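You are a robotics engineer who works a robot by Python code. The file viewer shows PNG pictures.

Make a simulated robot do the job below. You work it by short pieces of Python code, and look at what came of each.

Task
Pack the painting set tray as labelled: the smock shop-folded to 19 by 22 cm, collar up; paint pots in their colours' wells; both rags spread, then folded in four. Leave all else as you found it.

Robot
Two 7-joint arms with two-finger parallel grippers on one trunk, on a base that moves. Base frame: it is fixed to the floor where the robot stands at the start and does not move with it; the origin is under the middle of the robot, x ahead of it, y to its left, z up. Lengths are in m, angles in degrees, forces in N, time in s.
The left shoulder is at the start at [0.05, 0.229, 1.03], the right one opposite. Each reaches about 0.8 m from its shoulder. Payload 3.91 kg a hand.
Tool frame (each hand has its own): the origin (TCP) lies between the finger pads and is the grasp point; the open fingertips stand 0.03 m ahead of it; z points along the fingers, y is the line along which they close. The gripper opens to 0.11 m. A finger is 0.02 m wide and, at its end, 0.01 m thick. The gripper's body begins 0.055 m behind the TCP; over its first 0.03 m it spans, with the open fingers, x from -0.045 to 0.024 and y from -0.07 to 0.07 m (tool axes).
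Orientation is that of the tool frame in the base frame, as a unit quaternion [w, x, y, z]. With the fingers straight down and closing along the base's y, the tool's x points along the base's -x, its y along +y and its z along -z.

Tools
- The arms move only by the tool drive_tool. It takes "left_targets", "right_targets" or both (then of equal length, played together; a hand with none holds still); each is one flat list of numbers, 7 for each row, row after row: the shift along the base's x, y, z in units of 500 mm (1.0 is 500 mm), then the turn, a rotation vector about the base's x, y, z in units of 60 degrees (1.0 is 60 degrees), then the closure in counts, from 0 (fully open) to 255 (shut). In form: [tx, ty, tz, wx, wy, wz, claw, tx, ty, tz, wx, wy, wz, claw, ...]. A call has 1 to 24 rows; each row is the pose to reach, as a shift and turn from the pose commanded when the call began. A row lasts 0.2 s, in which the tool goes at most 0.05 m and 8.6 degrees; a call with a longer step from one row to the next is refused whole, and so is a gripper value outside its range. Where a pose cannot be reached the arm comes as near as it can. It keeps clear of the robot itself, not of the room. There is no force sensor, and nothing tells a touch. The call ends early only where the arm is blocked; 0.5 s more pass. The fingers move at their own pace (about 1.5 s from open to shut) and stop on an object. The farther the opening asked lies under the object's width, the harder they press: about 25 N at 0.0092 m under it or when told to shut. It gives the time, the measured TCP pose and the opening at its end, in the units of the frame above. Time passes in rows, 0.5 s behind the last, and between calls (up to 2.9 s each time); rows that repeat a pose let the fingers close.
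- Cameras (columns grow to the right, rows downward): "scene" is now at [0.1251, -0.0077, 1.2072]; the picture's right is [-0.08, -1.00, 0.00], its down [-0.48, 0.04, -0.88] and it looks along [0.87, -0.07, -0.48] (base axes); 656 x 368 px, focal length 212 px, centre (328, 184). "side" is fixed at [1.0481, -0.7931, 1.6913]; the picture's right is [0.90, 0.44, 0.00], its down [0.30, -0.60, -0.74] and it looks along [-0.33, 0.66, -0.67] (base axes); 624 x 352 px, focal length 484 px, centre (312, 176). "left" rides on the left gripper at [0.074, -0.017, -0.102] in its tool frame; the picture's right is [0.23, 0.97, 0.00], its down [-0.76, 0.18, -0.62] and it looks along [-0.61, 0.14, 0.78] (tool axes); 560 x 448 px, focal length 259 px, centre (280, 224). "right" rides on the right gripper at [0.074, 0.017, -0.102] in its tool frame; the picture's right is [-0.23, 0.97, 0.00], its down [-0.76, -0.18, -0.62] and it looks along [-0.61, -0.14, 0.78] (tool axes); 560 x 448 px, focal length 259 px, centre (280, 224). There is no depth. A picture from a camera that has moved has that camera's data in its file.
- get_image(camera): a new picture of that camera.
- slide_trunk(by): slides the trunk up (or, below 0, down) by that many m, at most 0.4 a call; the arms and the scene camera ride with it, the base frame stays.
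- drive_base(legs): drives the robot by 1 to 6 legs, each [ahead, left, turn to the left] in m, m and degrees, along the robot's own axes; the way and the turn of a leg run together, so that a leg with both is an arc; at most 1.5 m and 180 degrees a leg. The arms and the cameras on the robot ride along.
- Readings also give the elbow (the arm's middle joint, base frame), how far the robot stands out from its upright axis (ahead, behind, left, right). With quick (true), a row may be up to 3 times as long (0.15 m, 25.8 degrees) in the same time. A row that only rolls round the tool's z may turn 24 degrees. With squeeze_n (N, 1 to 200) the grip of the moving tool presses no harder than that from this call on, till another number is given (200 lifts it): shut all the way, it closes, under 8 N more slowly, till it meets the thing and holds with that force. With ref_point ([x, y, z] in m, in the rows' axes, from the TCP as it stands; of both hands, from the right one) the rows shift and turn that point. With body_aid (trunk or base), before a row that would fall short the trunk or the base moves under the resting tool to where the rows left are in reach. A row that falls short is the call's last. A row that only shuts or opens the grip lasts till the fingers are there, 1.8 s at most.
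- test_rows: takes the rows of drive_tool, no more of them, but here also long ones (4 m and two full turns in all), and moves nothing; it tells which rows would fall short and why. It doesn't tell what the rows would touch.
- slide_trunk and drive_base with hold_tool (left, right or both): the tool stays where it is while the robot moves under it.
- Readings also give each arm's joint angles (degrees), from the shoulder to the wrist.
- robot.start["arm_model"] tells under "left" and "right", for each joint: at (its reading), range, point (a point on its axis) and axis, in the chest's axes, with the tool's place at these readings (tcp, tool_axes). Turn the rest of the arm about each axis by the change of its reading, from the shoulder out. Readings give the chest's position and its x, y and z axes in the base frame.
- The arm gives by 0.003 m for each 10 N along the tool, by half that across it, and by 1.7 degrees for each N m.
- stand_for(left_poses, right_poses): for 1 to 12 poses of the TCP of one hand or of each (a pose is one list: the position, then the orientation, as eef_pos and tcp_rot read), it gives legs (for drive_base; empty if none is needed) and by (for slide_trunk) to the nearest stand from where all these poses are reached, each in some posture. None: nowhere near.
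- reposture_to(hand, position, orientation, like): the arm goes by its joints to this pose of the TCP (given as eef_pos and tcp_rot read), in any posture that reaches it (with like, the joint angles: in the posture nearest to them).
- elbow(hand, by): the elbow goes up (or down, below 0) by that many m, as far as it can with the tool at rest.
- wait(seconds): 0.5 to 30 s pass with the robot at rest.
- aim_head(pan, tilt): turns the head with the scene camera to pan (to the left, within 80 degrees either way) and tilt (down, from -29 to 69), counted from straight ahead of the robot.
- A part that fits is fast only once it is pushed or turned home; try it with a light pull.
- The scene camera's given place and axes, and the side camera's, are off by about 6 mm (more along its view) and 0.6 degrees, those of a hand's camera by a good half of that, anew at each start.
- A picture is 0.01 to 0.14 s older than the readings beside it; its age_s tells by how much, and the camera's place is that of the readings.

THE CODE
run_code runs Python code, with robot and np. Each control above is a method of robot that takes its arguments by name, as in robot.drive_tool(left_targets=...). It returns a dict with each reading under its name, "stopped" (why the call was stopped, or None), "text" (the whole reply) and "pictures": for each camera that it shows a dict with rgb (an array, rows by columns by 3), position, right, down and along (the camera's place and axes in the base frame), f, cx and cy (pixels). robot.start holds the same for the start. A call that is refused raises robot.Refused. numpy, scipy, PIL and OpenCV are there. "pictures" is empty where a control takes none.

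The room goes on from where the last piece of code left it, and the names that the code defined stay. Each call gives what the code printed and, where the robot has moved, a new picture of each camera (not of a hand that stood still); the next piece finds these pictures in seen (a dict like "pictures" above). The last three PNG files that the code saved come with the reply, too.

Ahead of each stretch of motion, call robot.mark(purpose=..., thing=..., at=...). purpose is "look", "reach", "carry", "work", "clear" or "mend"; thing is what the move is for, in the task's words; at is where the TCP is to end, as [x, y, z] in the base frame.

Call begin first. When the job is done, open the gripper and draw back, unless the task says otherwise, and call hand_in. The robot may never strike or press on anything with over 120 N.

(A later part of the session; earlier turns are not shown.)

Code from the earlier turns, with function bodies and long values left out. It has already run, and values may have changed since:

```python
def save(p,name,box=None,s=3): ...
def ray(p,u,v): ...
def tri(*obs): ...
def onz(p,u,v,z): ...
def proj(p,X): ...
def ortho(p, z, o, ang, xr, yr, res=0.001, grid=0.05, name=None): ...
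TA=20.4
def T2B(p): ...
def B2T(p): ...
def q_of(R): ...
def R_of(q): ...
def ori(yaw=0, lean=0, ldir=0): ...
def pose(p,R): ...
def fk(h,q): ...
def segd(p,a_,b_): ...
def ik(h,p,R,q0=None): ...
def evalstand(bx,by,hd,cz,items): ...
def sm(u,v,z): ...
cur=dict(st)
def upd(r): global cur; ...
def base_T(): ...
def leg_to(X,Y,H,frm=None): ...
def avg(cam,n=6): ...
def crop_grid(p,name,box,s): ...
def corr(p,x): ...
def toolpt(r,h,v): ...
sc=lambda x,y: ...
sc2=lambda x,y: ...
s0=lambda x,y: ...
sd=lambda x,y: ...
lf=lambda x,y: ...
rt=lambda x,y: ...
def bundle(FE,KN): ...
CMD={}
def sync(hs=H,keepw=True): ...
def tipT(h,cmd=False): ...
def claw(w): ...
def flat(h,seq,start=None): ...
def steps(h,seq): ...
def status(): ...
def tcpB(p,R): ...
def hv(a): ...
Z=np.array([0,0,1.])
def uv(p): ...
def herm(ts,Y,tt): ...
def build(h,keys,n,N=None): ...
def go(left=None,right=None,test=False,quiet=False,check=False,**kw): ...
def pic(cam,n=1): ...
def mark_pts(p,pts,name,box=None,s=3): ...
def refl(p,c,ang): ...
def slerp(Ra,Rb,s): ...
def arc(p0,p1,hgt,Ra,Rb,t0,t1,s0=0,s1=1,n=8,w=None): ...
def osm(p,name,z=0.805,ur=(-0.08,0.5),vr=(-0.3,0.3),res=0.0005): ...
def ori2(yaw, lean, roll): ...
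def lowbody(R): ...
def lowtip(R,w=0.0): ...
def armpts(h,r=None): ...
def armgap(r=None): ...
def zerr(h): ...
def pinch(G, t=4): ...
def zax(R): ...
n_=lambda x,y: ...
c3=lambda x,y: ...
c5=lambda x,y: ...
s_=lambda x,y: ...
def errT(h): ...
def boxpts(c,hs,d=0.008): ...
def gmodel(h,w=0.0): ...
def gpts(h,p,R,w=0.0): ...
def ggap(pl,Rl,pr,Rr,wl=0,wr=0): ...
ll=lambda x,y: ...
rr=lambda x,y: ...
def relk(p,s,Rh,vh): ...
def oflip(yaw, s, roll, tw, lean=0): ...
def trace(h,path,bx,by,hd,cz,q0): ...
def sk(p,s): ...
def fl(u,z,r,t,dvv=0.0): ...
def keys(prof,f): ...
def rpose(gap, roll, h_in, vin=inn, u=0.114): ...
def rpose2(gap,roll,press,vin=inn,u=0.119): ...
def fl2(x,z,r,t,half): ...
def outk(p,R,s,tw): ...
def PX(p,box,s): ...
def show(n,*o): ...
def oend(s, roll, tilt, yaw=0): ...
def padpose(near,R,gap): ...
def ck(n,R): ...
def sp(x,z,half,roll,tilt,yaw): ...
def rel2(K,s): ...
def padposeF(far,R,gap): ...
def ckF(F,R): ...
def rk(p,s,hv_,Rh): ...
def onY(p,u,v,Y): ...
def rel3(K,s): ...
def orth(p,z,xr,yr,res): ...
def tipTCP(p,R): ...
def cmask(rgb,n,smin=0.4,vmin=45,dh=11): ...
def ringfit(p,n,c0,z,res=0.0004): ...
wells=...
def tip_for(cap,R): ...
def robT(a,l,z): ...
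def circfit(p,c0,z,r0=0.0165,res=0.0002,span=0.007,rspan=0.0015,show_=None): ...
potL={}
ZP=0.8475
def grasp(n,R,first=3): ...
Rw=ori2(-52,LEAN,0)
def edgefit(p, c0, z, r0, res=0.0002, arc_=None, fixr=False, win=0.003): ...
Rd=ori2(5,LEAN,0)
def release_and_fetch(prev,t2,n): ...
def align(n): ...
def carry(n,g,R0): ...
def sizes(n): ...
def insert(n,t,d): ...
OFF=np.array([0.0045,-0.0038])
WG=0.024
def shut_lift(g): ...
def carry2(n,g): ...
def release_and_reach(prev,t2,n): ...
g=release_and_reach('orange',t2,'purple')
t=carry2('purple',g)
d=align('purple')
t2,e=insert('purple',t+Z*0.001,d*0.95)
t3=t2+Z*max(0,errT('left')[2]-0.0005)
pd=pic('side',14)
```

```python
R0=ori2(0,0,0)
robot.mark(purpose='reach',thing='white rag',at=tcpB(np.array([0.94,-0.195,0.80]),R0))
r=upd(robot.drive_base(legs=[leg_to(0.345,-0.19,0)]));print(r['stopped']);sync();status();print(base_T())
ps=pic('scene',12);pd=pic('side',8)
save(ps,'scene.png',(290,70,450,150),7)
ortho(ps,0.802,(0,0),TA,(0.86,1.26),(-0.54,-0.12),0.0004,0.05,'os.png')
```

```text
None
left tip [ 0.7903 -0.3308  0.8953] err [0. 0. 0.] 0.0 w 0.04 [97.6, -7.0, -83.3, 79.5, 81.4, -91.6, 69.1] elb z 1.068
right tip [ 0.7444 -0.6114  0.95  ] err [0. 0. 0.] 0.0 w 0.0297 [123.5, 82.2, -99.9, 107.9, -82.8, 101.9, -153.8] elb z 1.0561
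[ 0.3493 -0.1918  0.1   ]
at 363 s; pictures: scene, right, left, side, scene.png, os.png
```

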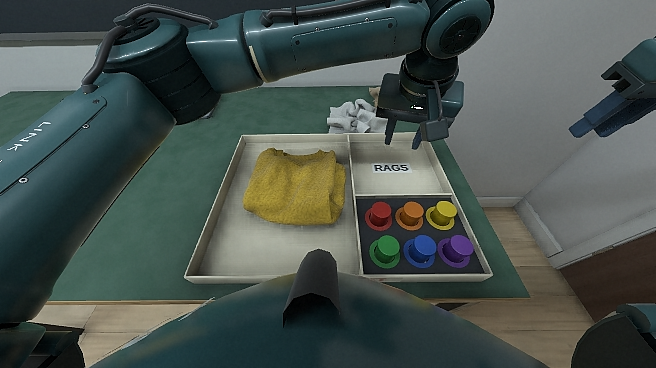

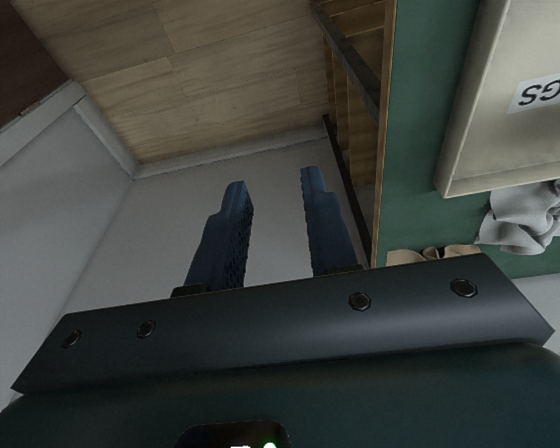

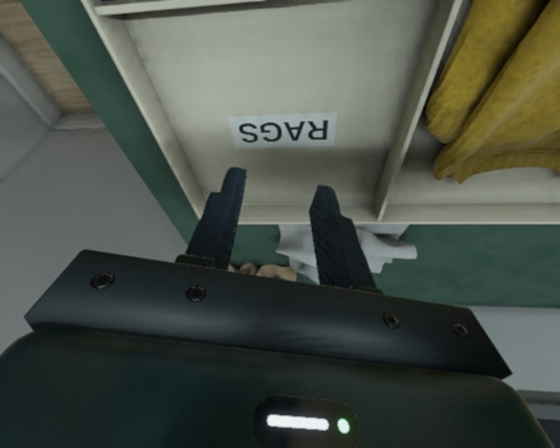

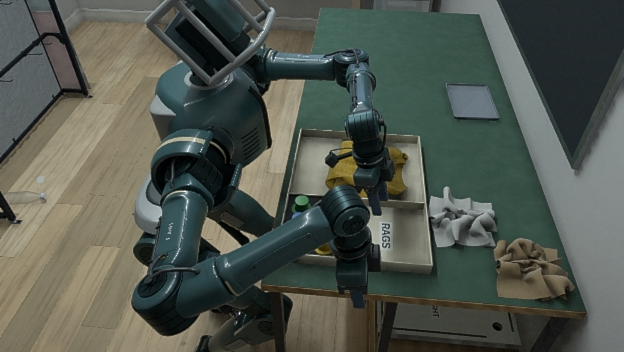

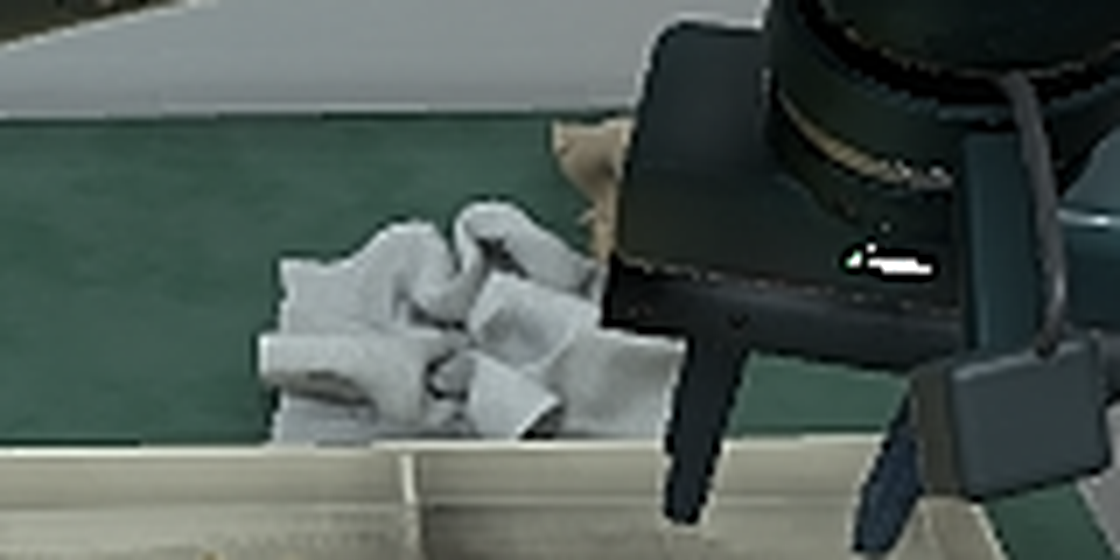

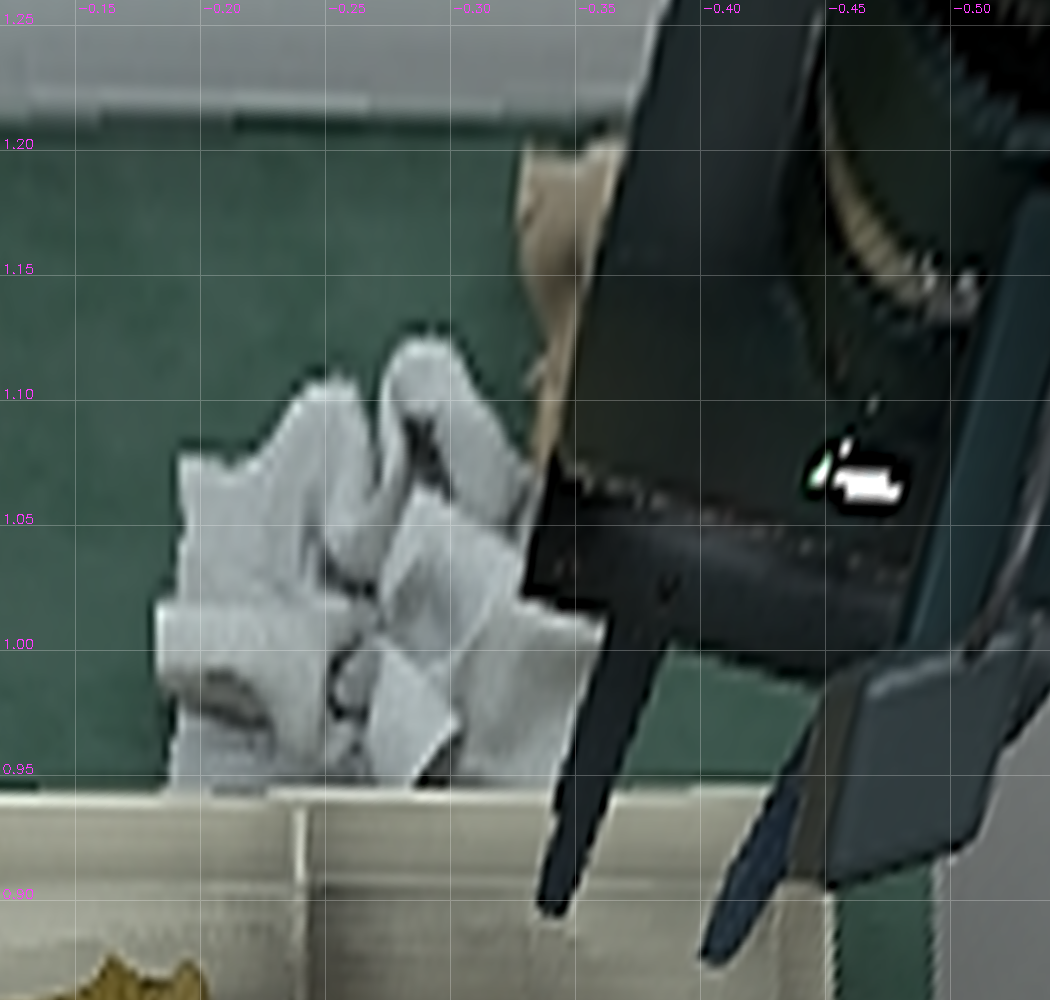

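```python
R0=ori2(0,4,0)
hl=np.array([0.938,-0.183,0.878]);hr=np.array([0.938,-0.372,0.882])
print(ggap(hl,R0,hr,R0,.04,.04))
go([(4,np.array([0.85,-0.255,0.915]),slerp(CMD['left'][1],R0,0.5),0.04),(9,hl,R0,0.04)],[(5,np.array([0.85,-0.50,0.93]),slerp(CMD['right'][1],R0,0.6),0.04),(10,hr,R0,0.04)],check=True)
pl=pic('left',6);pr=pic('right',6)
ortho(pl,0.801,(0,0),TA,(0.88,1.12),(-0.42,-0.12),0.0003,0.05,'ol.png');ortho(pr,0.805,(0,0),TA,(0.88,1.24),(-0.52,-0.17),0.00035,0.05,'or.png')
```

```text
0.0571401785086466
rows 10
left tip [ 0.9378 -0.1831  0.8776] err [-0.0002 -0.0003 -0.0004] 0.3 w 0.04 [94.9, -0.2, -83.3, 46.6, 86.0, -95.7, 46.3] elb z 1.054
right tip [ 0.9386 -0.3721  0.8816] err [ 0.0004 -0.0001 -0.0004] 0.5 w 0.04 [105.0, 26.9, -102.8, 66.1, -78.0, 86.8, -141.8] elb z 1.0951
at 365 s; pictures: scene, right, left, side, ol.png, or.png
```

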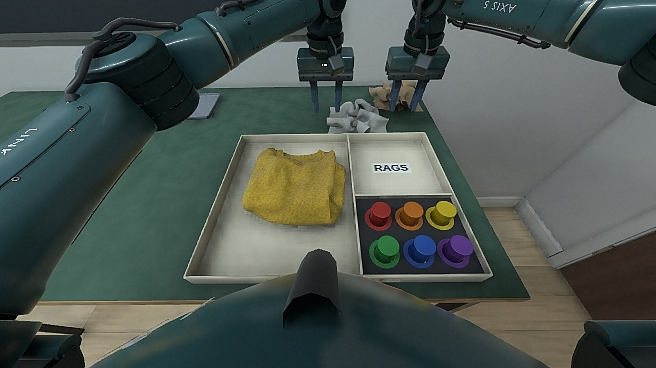

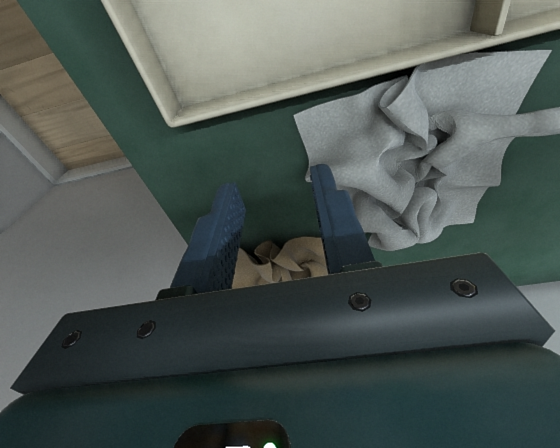

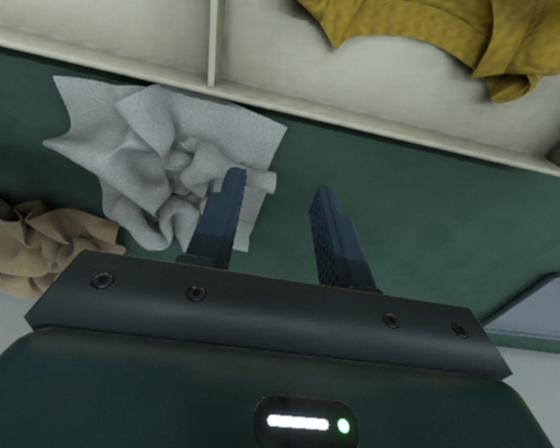

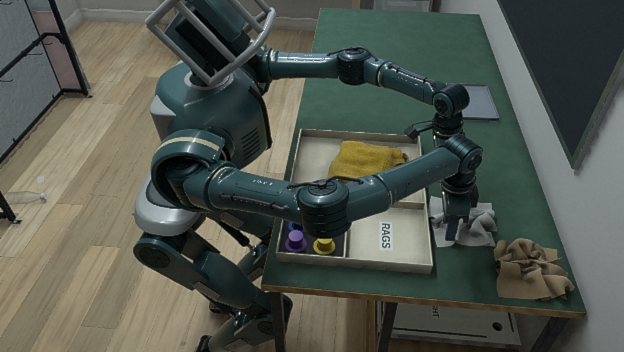

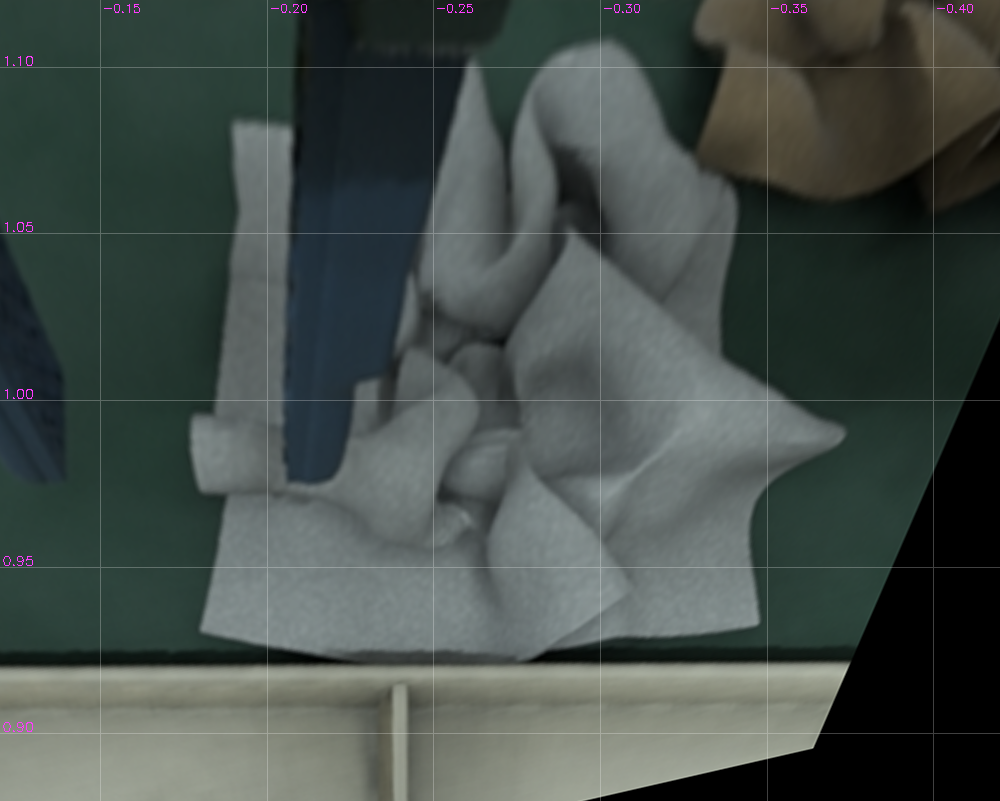

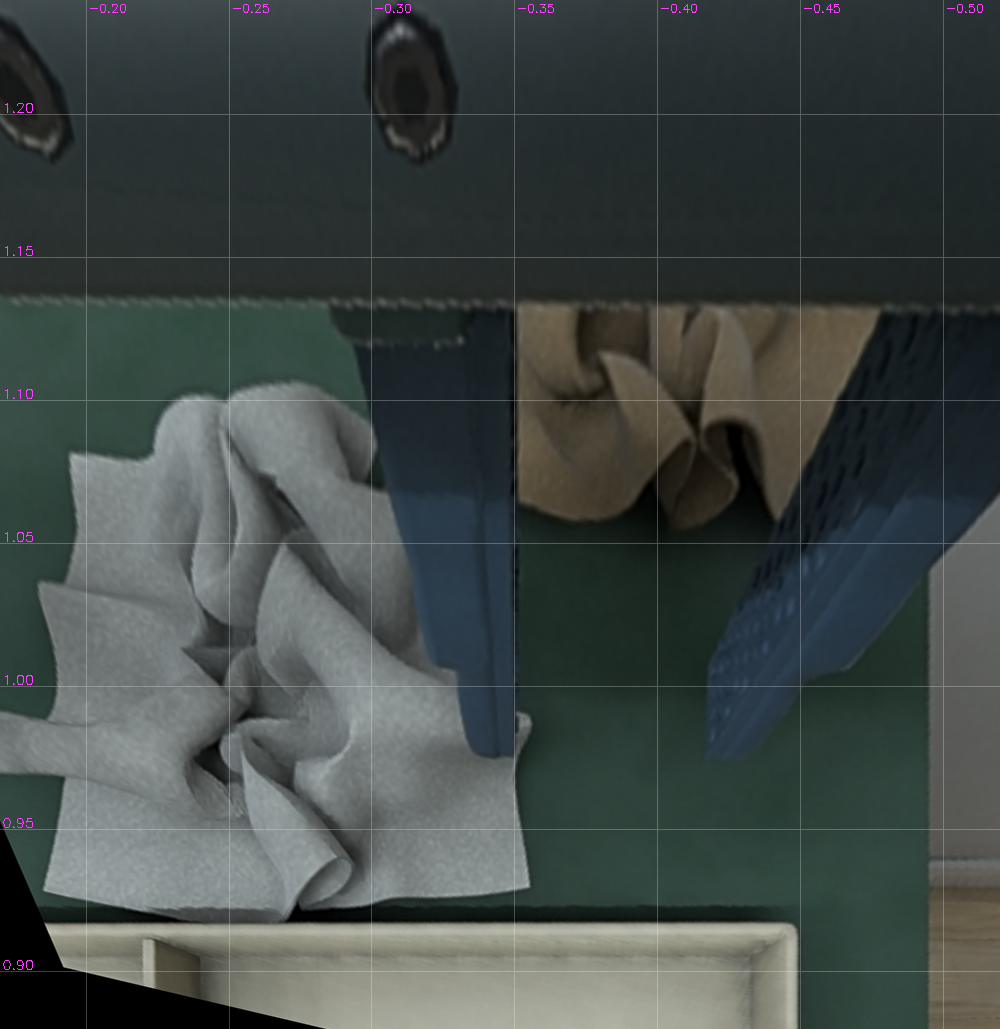

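```python
W=0.038
RL_=ori2(0,3,-1.5);RR_=ori2(0,3,1.5)
gl=np.array([0.9435,-0.185,0.7995]);gr=np.array([0.9425,-0.351,0.8035])
print(ggap(gl-np.array([0,0.018,0]),RL_,gr,RR_,0,W))
robot.mark(purpose='reach',thing='white rag',at=tcpB(gl,RL_))
go([(3,gl+Z*0.02,RL_,W),(6,gl,RL_,W)],[(3,gr+Z*0.02,RR_,W),(6,gr,RR_,W)],check=True)
pinch({'left':np.array([0,-0.0175,0])})
pl=pic('left',4);pr=pic('right',4);save(pl,'left.png',(180,90,380,260),4);save(pr,'right.png',(180,90,380,260),4)
```

```text
0.0208354877220606
rows 6
left tip [ 0.9438 -0.1855  0.8   ] err [ 0.0001 -0.0006  0.0005] 0.4 w 0.038 [86.9, -0.4, -84.1, 45.1, 82.3, -88.8, 44.9] elb z 1.0108
right tip [ 0.943  -0.3509  0.8048] err [0.0004 0.0001 0.0013] 0.2 w 0.038 [97.0, 24.2, -103.6, 64.2, -80.3, 79.8, -141.0] elb z 1.0558
left press 0.0005 contact z 0.7988
rows 5
left tip [ 0.9442 -0.2011  0.7999] err [0.0006 0.0013 0.0029] 0.2 w 0.0022 [87.0, -4.0, -83.8, 40.5, 82.1, -88.7, 44.1] elb z 1.0111
right tip [ 0.9429 -0.3509  0.8048] err [0.0003 0.     0.0013] 0.3 w 0.038 [96.9, 24.3, -103.6, 64.2, -80.3, 79.8, -141.0] elb z 1.0558
at 368 s; pictures: scene, right, left, side, left.png, right.png
```

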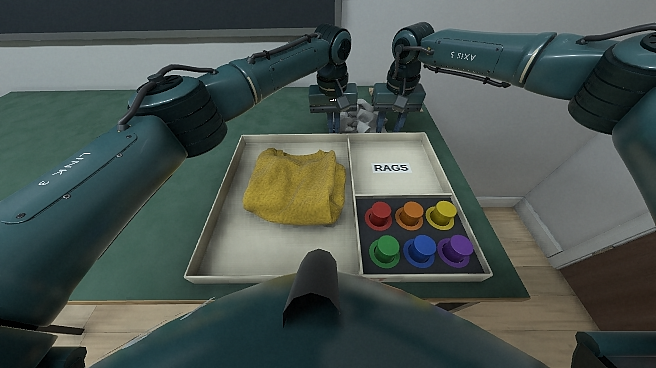

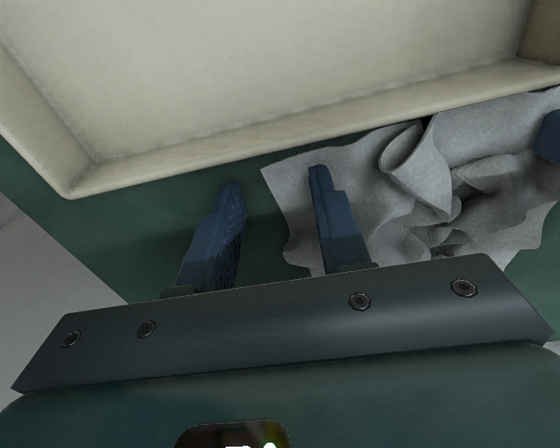

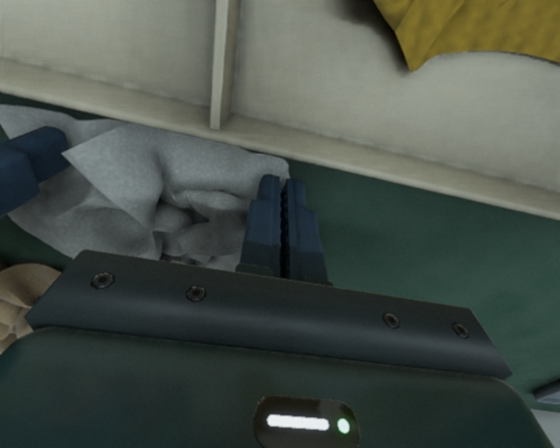

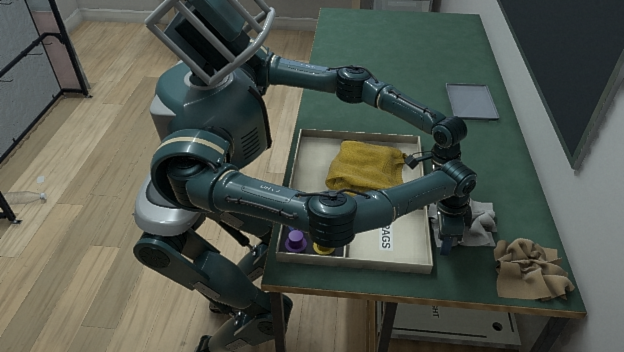

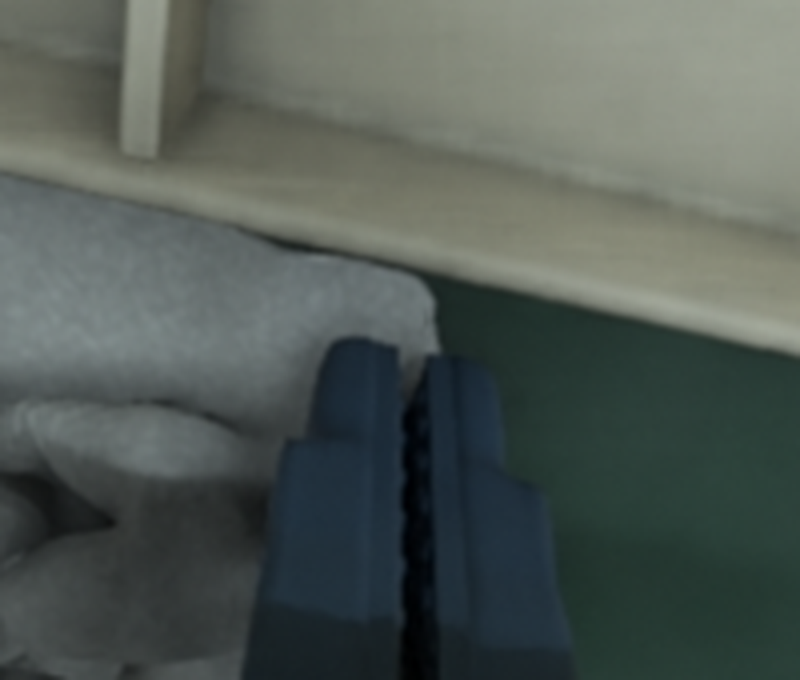

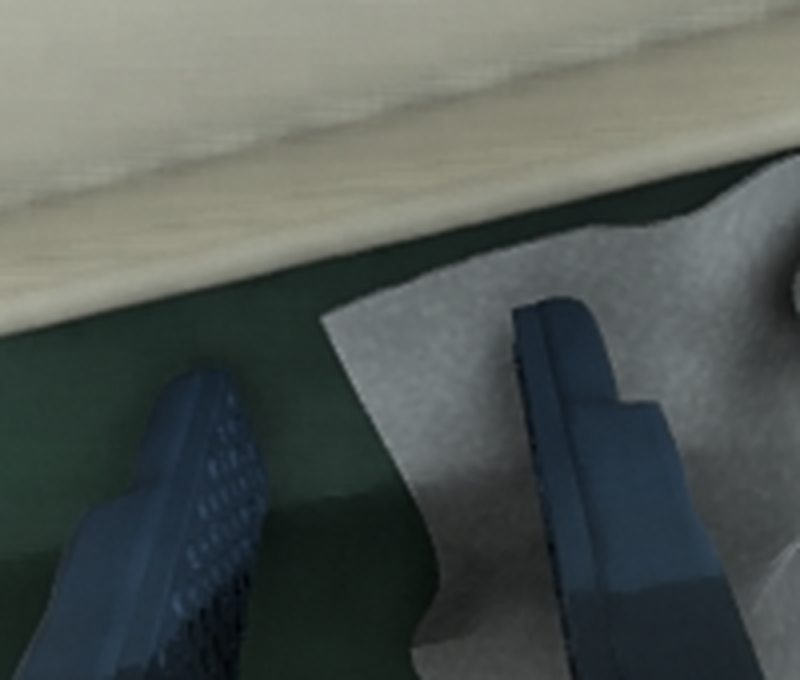

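```python
pL=tipT('left',1);pR=tipT('right',1);sh=np.array([0,0.0175,0]);dz=-0.001
go([(2,pL+np.array([0,0.02,0.014]),None,0),(6,pL+np.array([0,0.045,0.03]),ori2(0,3,-8),0)],[(1,pR+Z*dz,None,W),(2,pR+sh/3+Z*dz,None,W*0.8),(5,pR+sh+Z*dz,None,0.0),(6,None,None,0.0)])
pl=pic('left',4);pr=pic('right',4);save(pr,'right.png',(180,90,380,260),4)
```

```text
rows 6
left tip [ 0.9433 -0.1579  0.8276] err [-0.0003 -0.0004  0.0006] 0.3 w 0.0022 [88.3, 9.1, -81.5, 54.4, 87.2, -87.8, 45.1] elb z 1.0169
right tip [ 0.9434 -0.3349  0.8053] err [ 0.0008 -0.0013  0.0028] 0.3 w 0.0027 [96.9, 22.0, -103.3, 63.0, -80.2, 80.2, -139.8] elb z 1.055
at 370 s; pictures: scene, right, left, side, right.png
```

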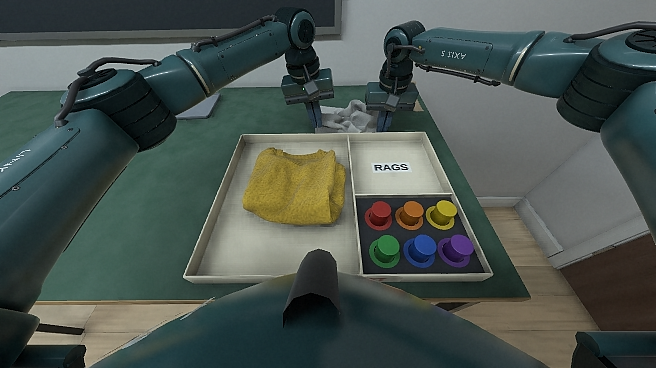

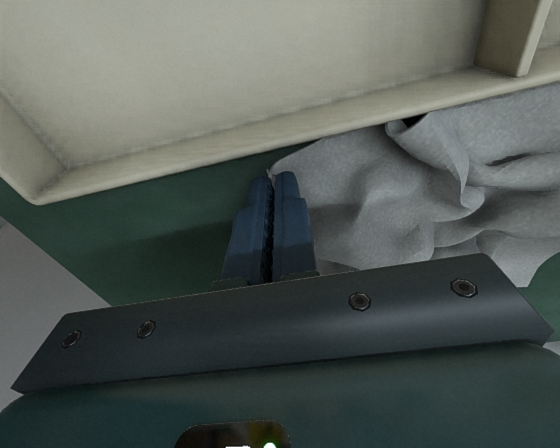

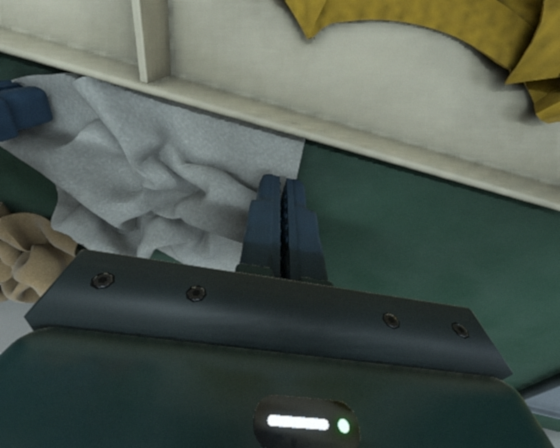

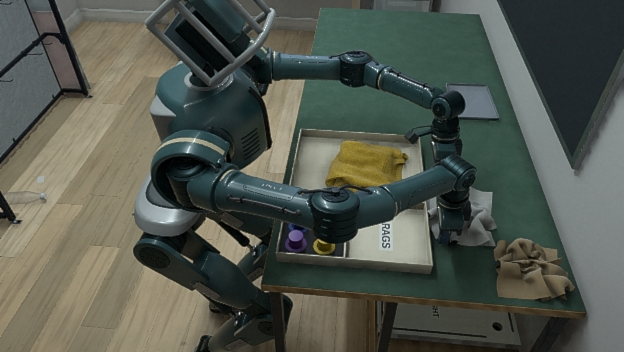

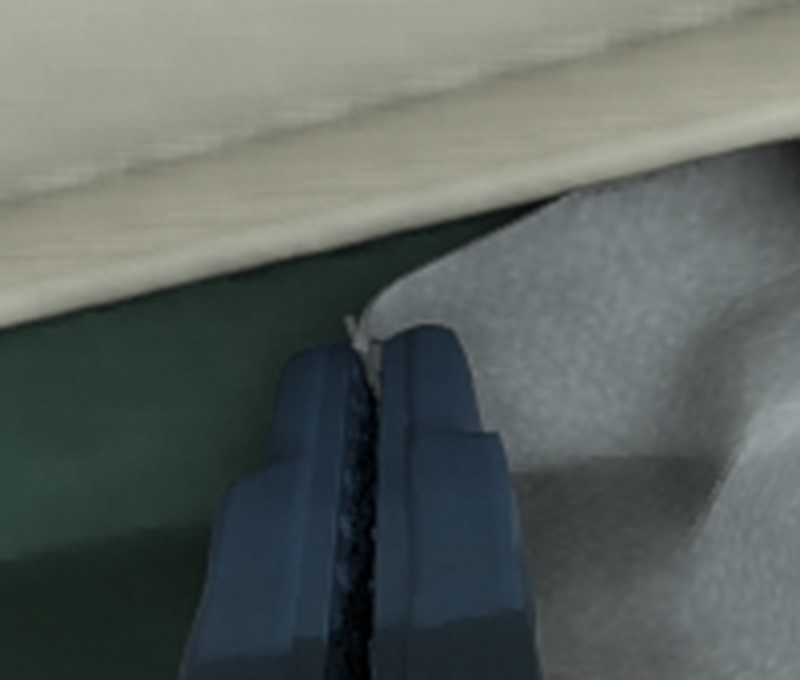

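```python
pl=pic('left',8);ps=pic('scene',12);pd=pic('side',12)
print([np.round(B2T(onz(pl,304,140,z)),4) for z in (0.801,0.815,0.828)])
save(pl,'left.png',(180,90,380,280),5);save(ps,'scene.png',(295,85,405,145),10);save(pd,'side.png',(425,175,510,255),10)
```

```text
[array([ 0.9211, -0.1523,  0.801 ]), array([ 0.9154, -0.1528,  0.815 ]), array([ 0.9102, -0.1533,  0.828 ])]
at 370 s; pictures: left.png, scene.png, side.png
```

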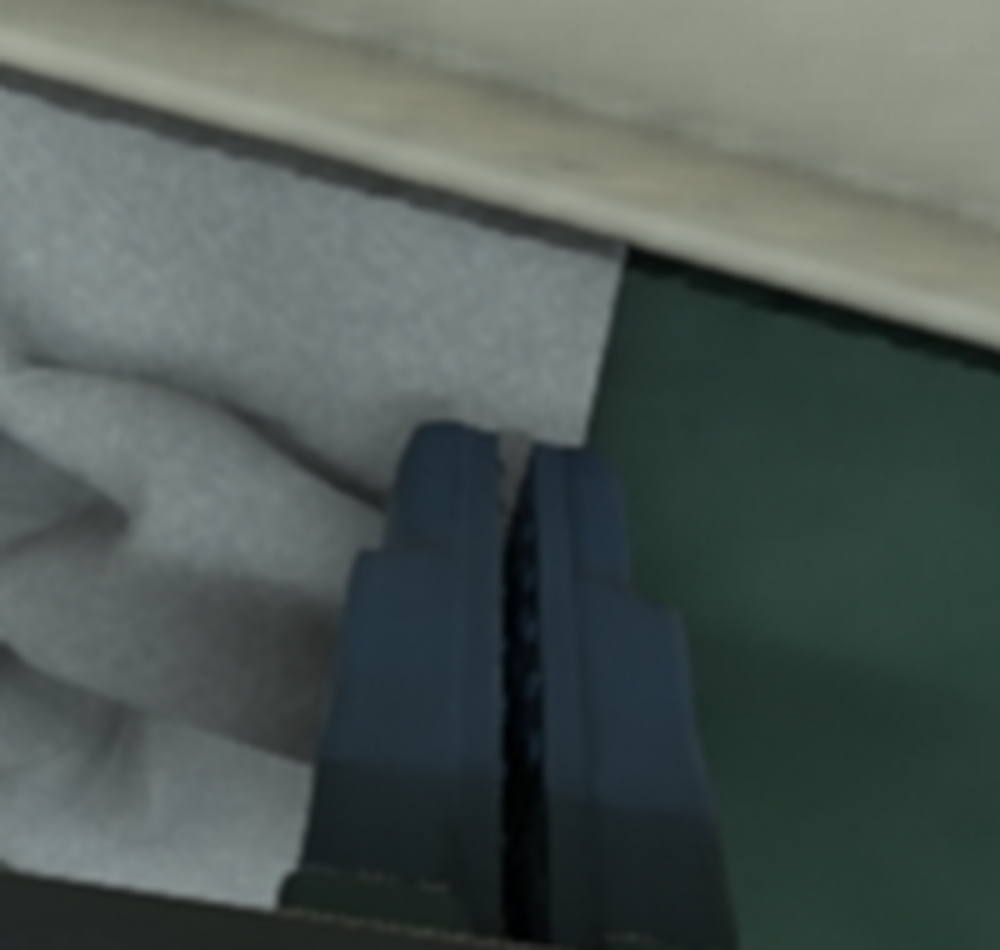

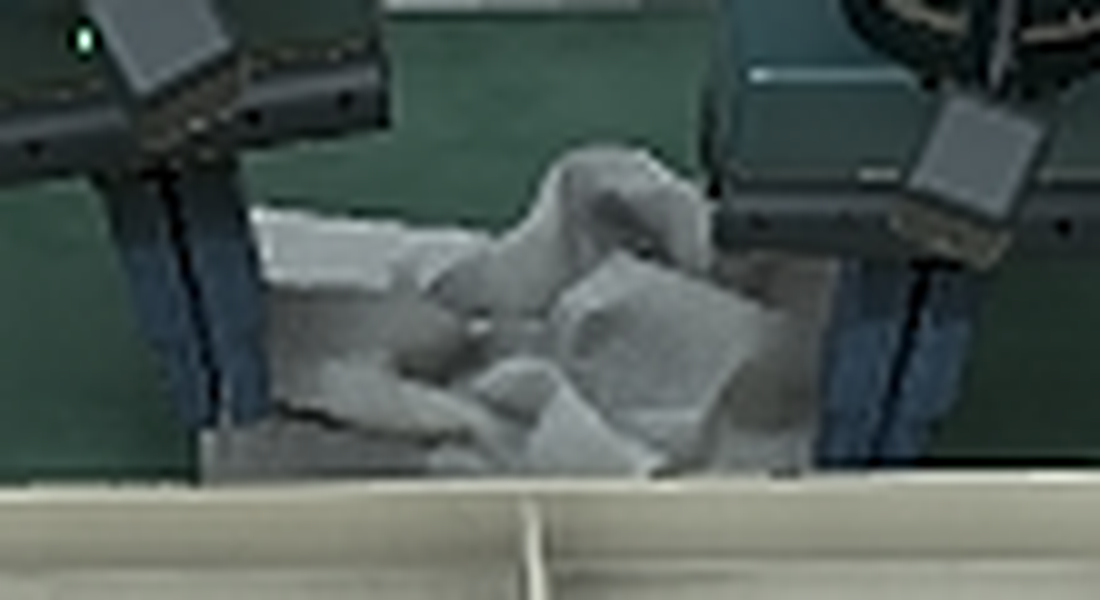

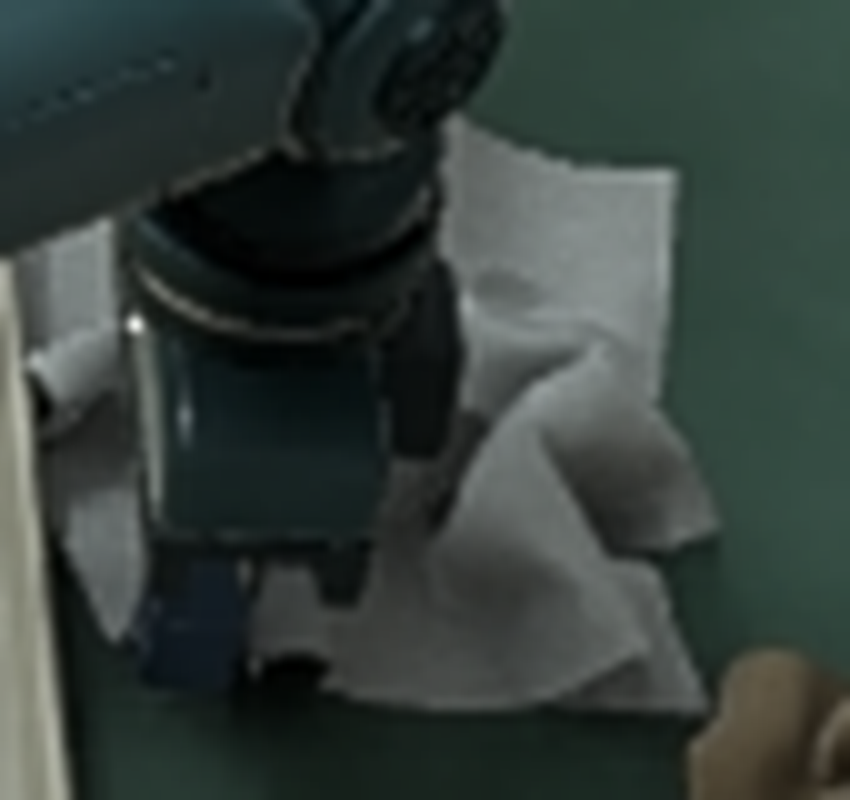

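```python
robot.mark(purpose='carry',thing='white rag',at=tcpB(np.array([0.61,0.44,0.81]),R0))
go([(5,np.array([0.945,-0.145,0.885]),ori2(0,3,-14),0)],[(5,np.array([0.945,-0.345,0.889]),ori2(0,3,14),0)],check=True)
pl=pic('left',4);pr=pic('right',4);ps=pic('scene',12);pd=pic('side',12)
save(pl,'left.png',(100,60,400,280),3);save(ps,'scene.png',(285,65,415,145),8);save(pr,'right.png',(160,60,460,280),3)
```

```text
rows 5
left tip [ 0.9456 -0.1457  0.885 ] err [ 0.0006 -0.0006 -0.0001] 0.2 w 0.0022 [91.2, 12.8, -75.7, 55.6, 91.0, -90.8, 43.4] elb z 1.0351
right tip [ 0.945  -0.3454  0.8893] err [-0.0001 -0.0004  0.0003] 0.3 w 0.0022 [100.8, 28.6, -94.9, 62.6, -71.8, 84.1, -145.6] elb z 1.0749
at 372 s; pictures: scene, right, left, side, left.png, scene.png, right.png
```

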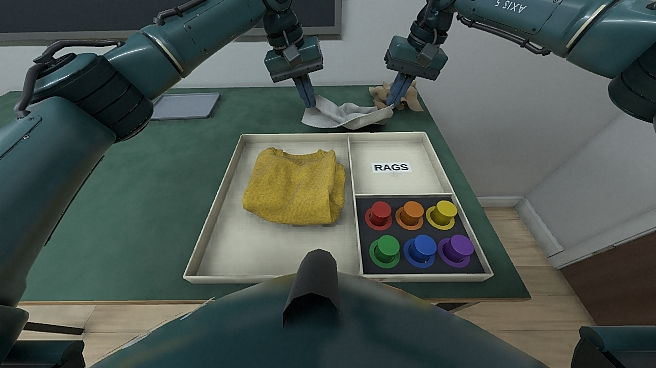

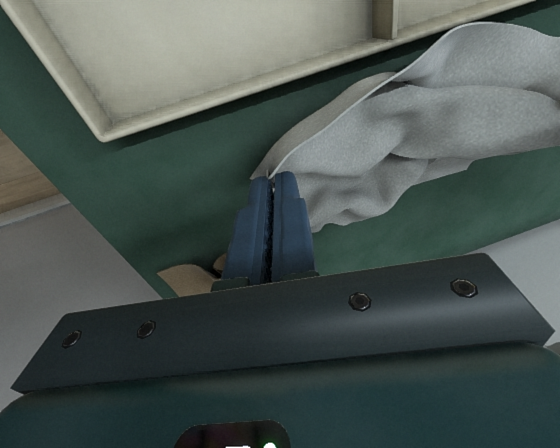

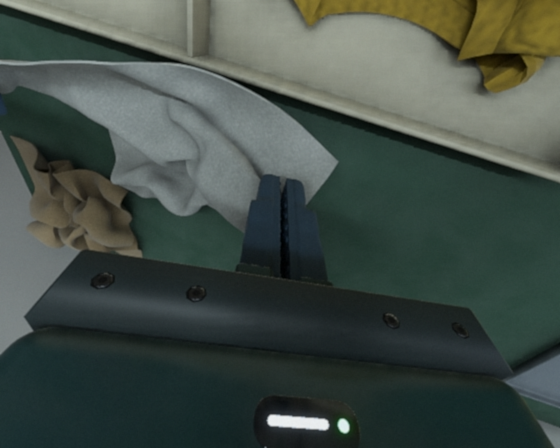

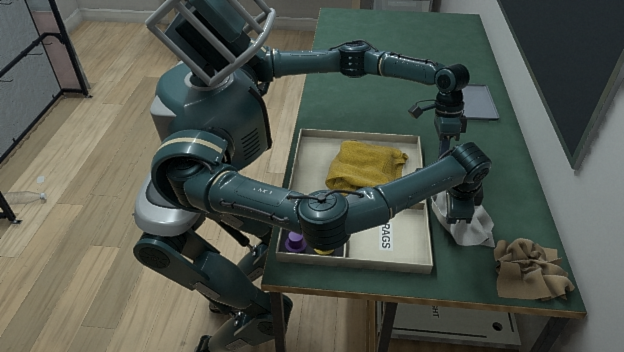

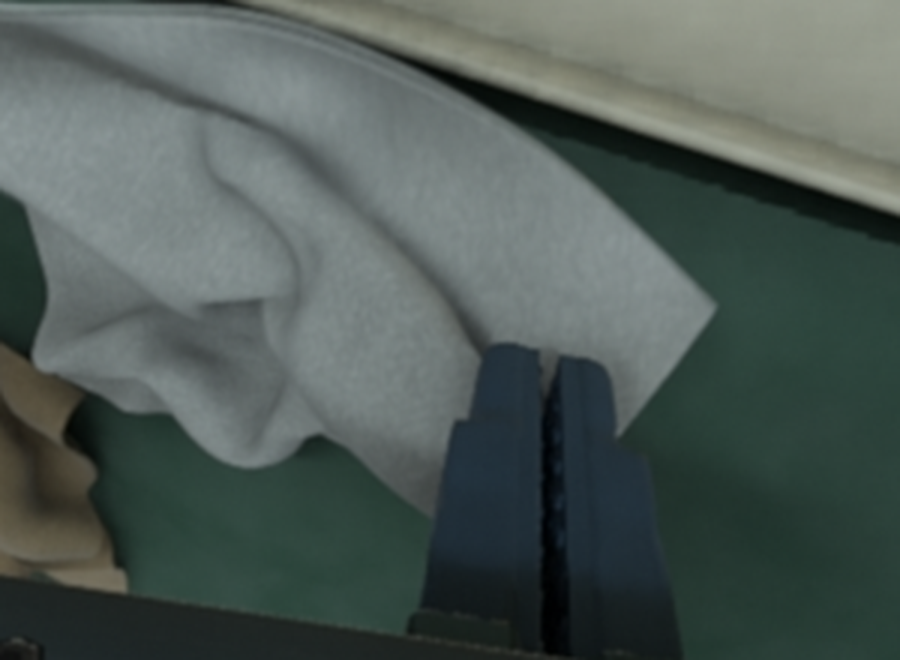

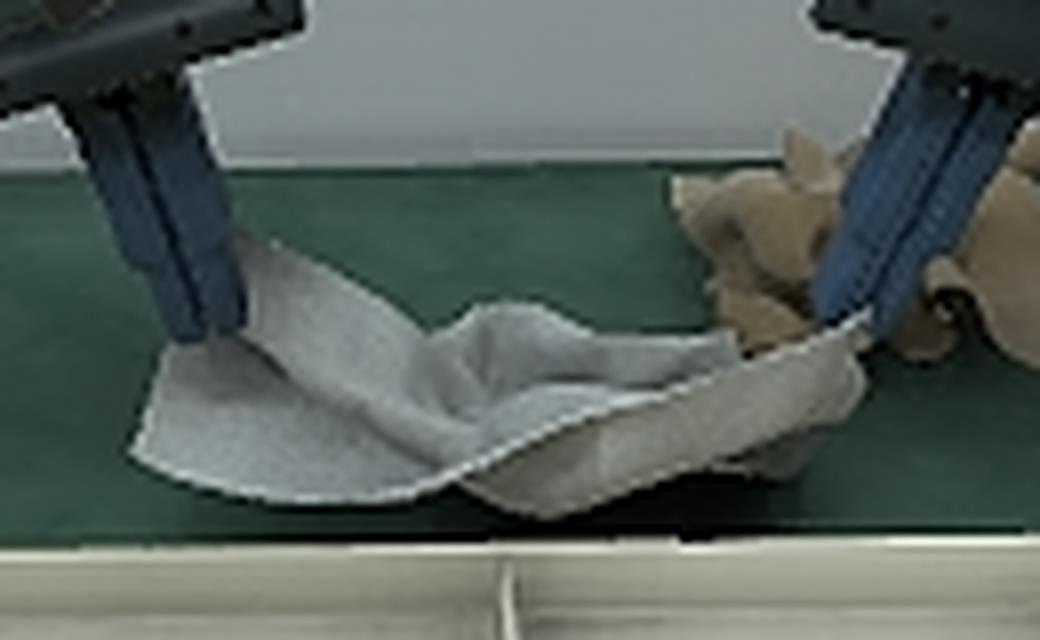

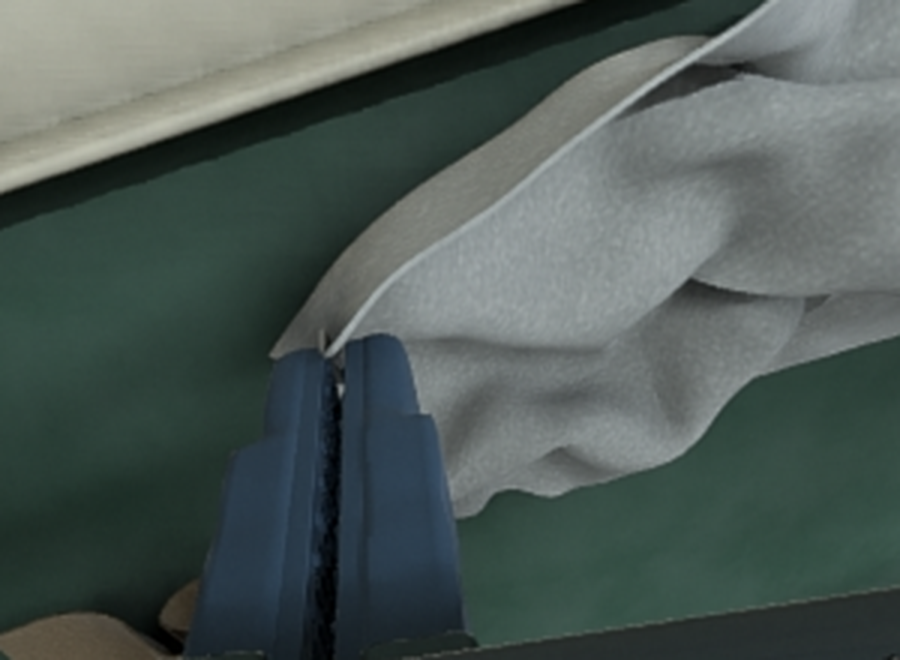

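```python
Rl2=ori2(0,20,-8)
robot.mark(purpose='mend',thing='white rag',at=tcpB(np.array([0.95,-0.125,0.80]),R0))
go([(3,np.array([0.995,-0.135,0.862]),ori2(0,15,-10),0),(6,np.array([1.02,-0.13,0.818]),Rl2,0),(8,np.array([1.02,-0.128,0.818]),Rl2,0.024),(11,np.array([1.005,-0.12,0.868]),ori2(0,15,-4),0.034),(14,np.array([0.955,-0.122,0.872]),ori2(0,4,0),0.038)],
   [(6,np.array([0.95,-0.335,0.84]),ori2(0,3,14),0)],check=True)
pl=pic('left',6);ps=pic('scene',12)
ortho(pl,0.801,(0,0),TA,(0.88,1.2),(-0.40,-0.04),0.0004,0.05,'ol.png');save(ps,'scene.png',(285,65,415,145),8)
```

```text
rows 14
left tip [ 0.9551 -0.1217  0.8721] err [0.0002 0.0004 0.0001] 0.0 w 0.0375 [93.7, 7.7, -82.6, 49.6, 84.9, -95.4, 41.6] elb z 1.0488
right tip [ 0.9506 -0.3352  0.8394] err [ 0.0005 -0.0002 -0.0006] 0.2 w 0.0022 [96.6, 27.2, -97.6, 62.1, -72.8, 78.3, -146.0] elb z 1.0572
at 376 s; pictures: scene, right, left, side, ol.png, scene.png
```

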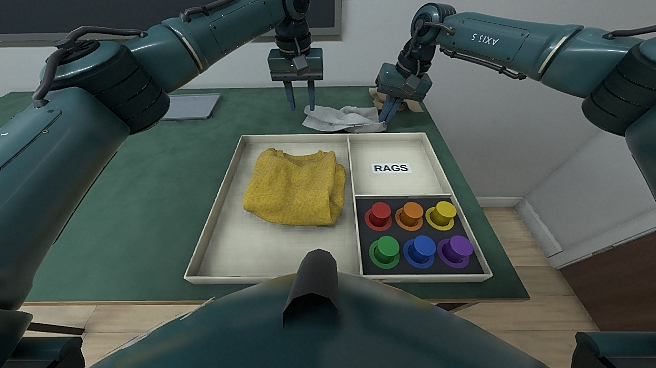

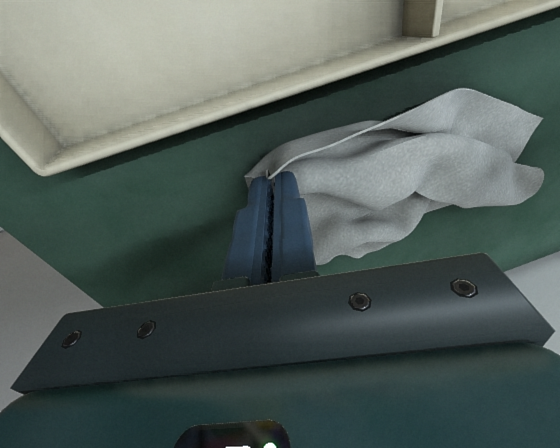

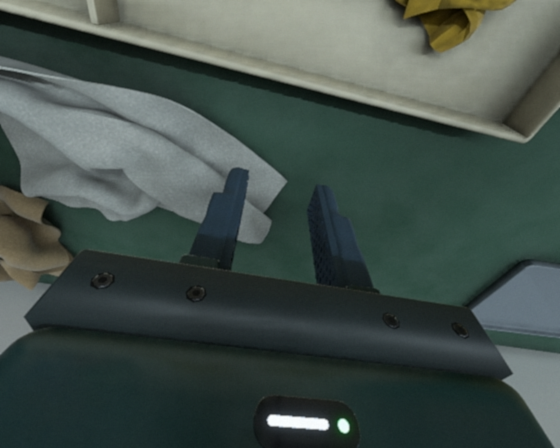

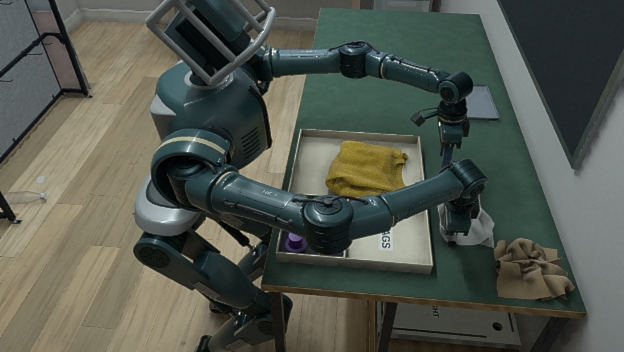

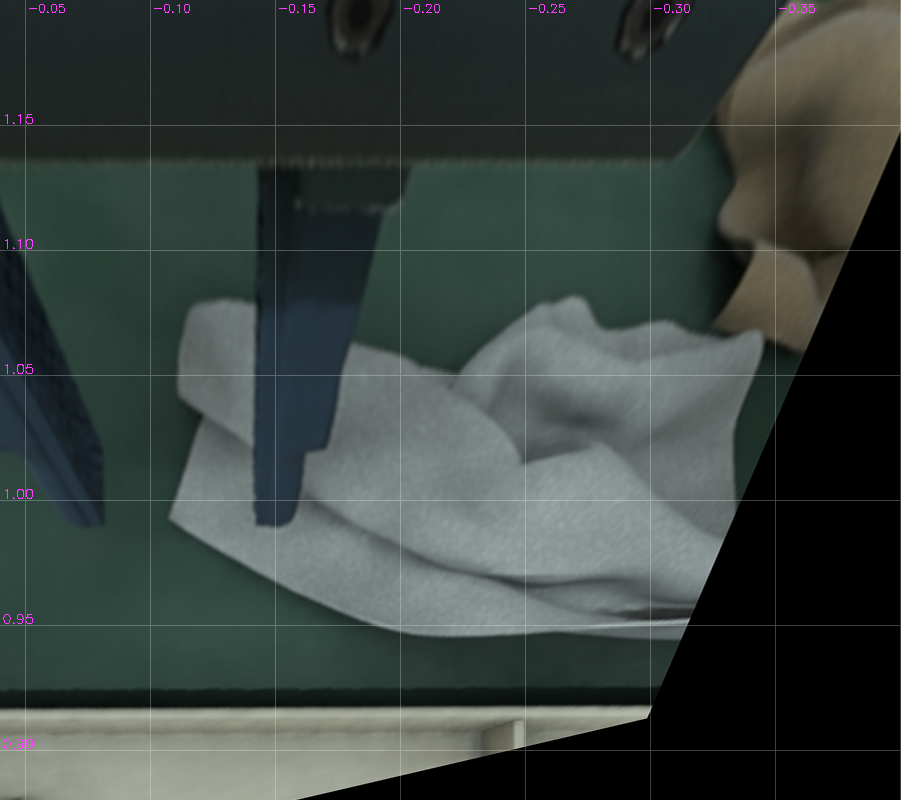

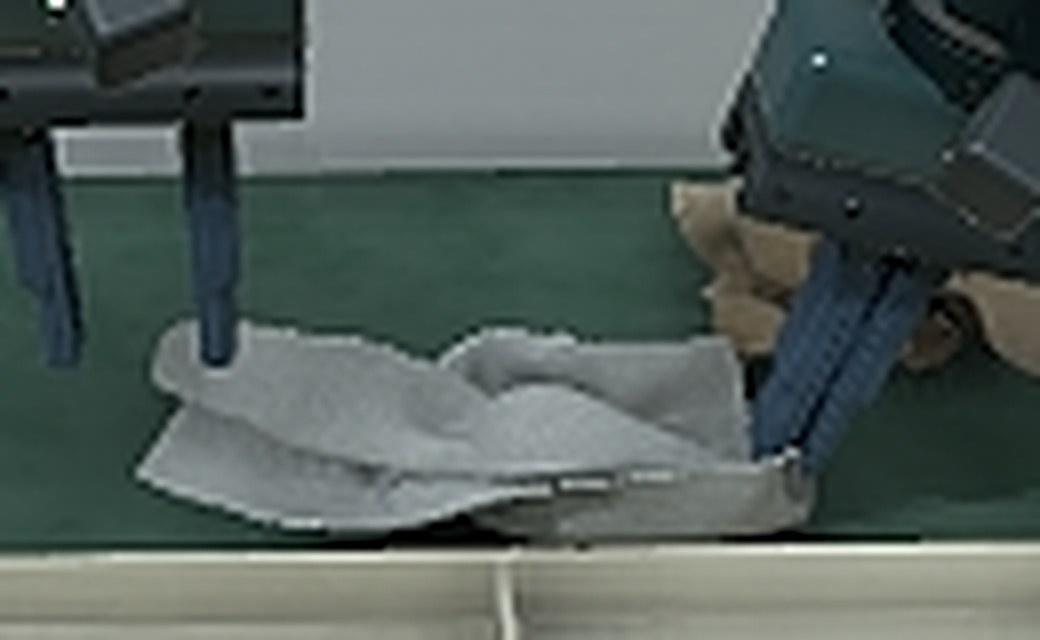

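```python
yaw=-24;e1=np.array([*hv(yaw)[:2],0]);n_=np.array([*hv(yaw+90)[:2],0])
Rl3=ori2(yaw,11,-1)
gl=np.array([0.993,-0.108,0.8008])+e1*0.0115-n_*0.003
go([(3,gl+Z*0.022-e1*0.004,Rl3,W),(6,gl,Rl3,W)],check=True)
pl=pic('left',4);save(pl,'left0.png',(180,90,380,260),4)
pinch({'left':-n_*0.0175})
pl=pic('left',4);save(pl,'left.png',(180,90,380,260),4)
```

```text
rows 8
left tip [ 1.0026 -0.1161  0.8013] err [ 0.0002 -0.0008  0.0005] 0.3 w 0.0375 [86.1, 6.7, -81.9, 41.3, 80.5, -81.1, 10.3] elb z 1.0082
right tip [ 0.9505 -0.3352  0.8395] err [ 0.0004 -0.0003 -0.0005] 0.2 w 0.0022 [96.6, 27.2, -97.6, 62.1, -72.8, 78.3, -146.0] elb z 1.0572
left press 0.0005 contact z 0.7991
rows 5
left tip [ 0.9953 -0.1308  0.8013] err [-0.0001  0.0008  0.003 ] 0.5 w 0.003 [85.8, 6.5, -81.7, 44.0, 80.0, -81.0, 13.1] elb z 1.0069
right tip [ 0.9502 -0.3349  0.8396] err [ 0.0001  0.0001 -0.0004] 0.2 w 0.0022 [96.6, 27.2, -97.6, 62.1, -72.8, 78.2, -146.0] elb z 1.056
at 379 s; pictures: scene, left, side, left0.png, left.png
```

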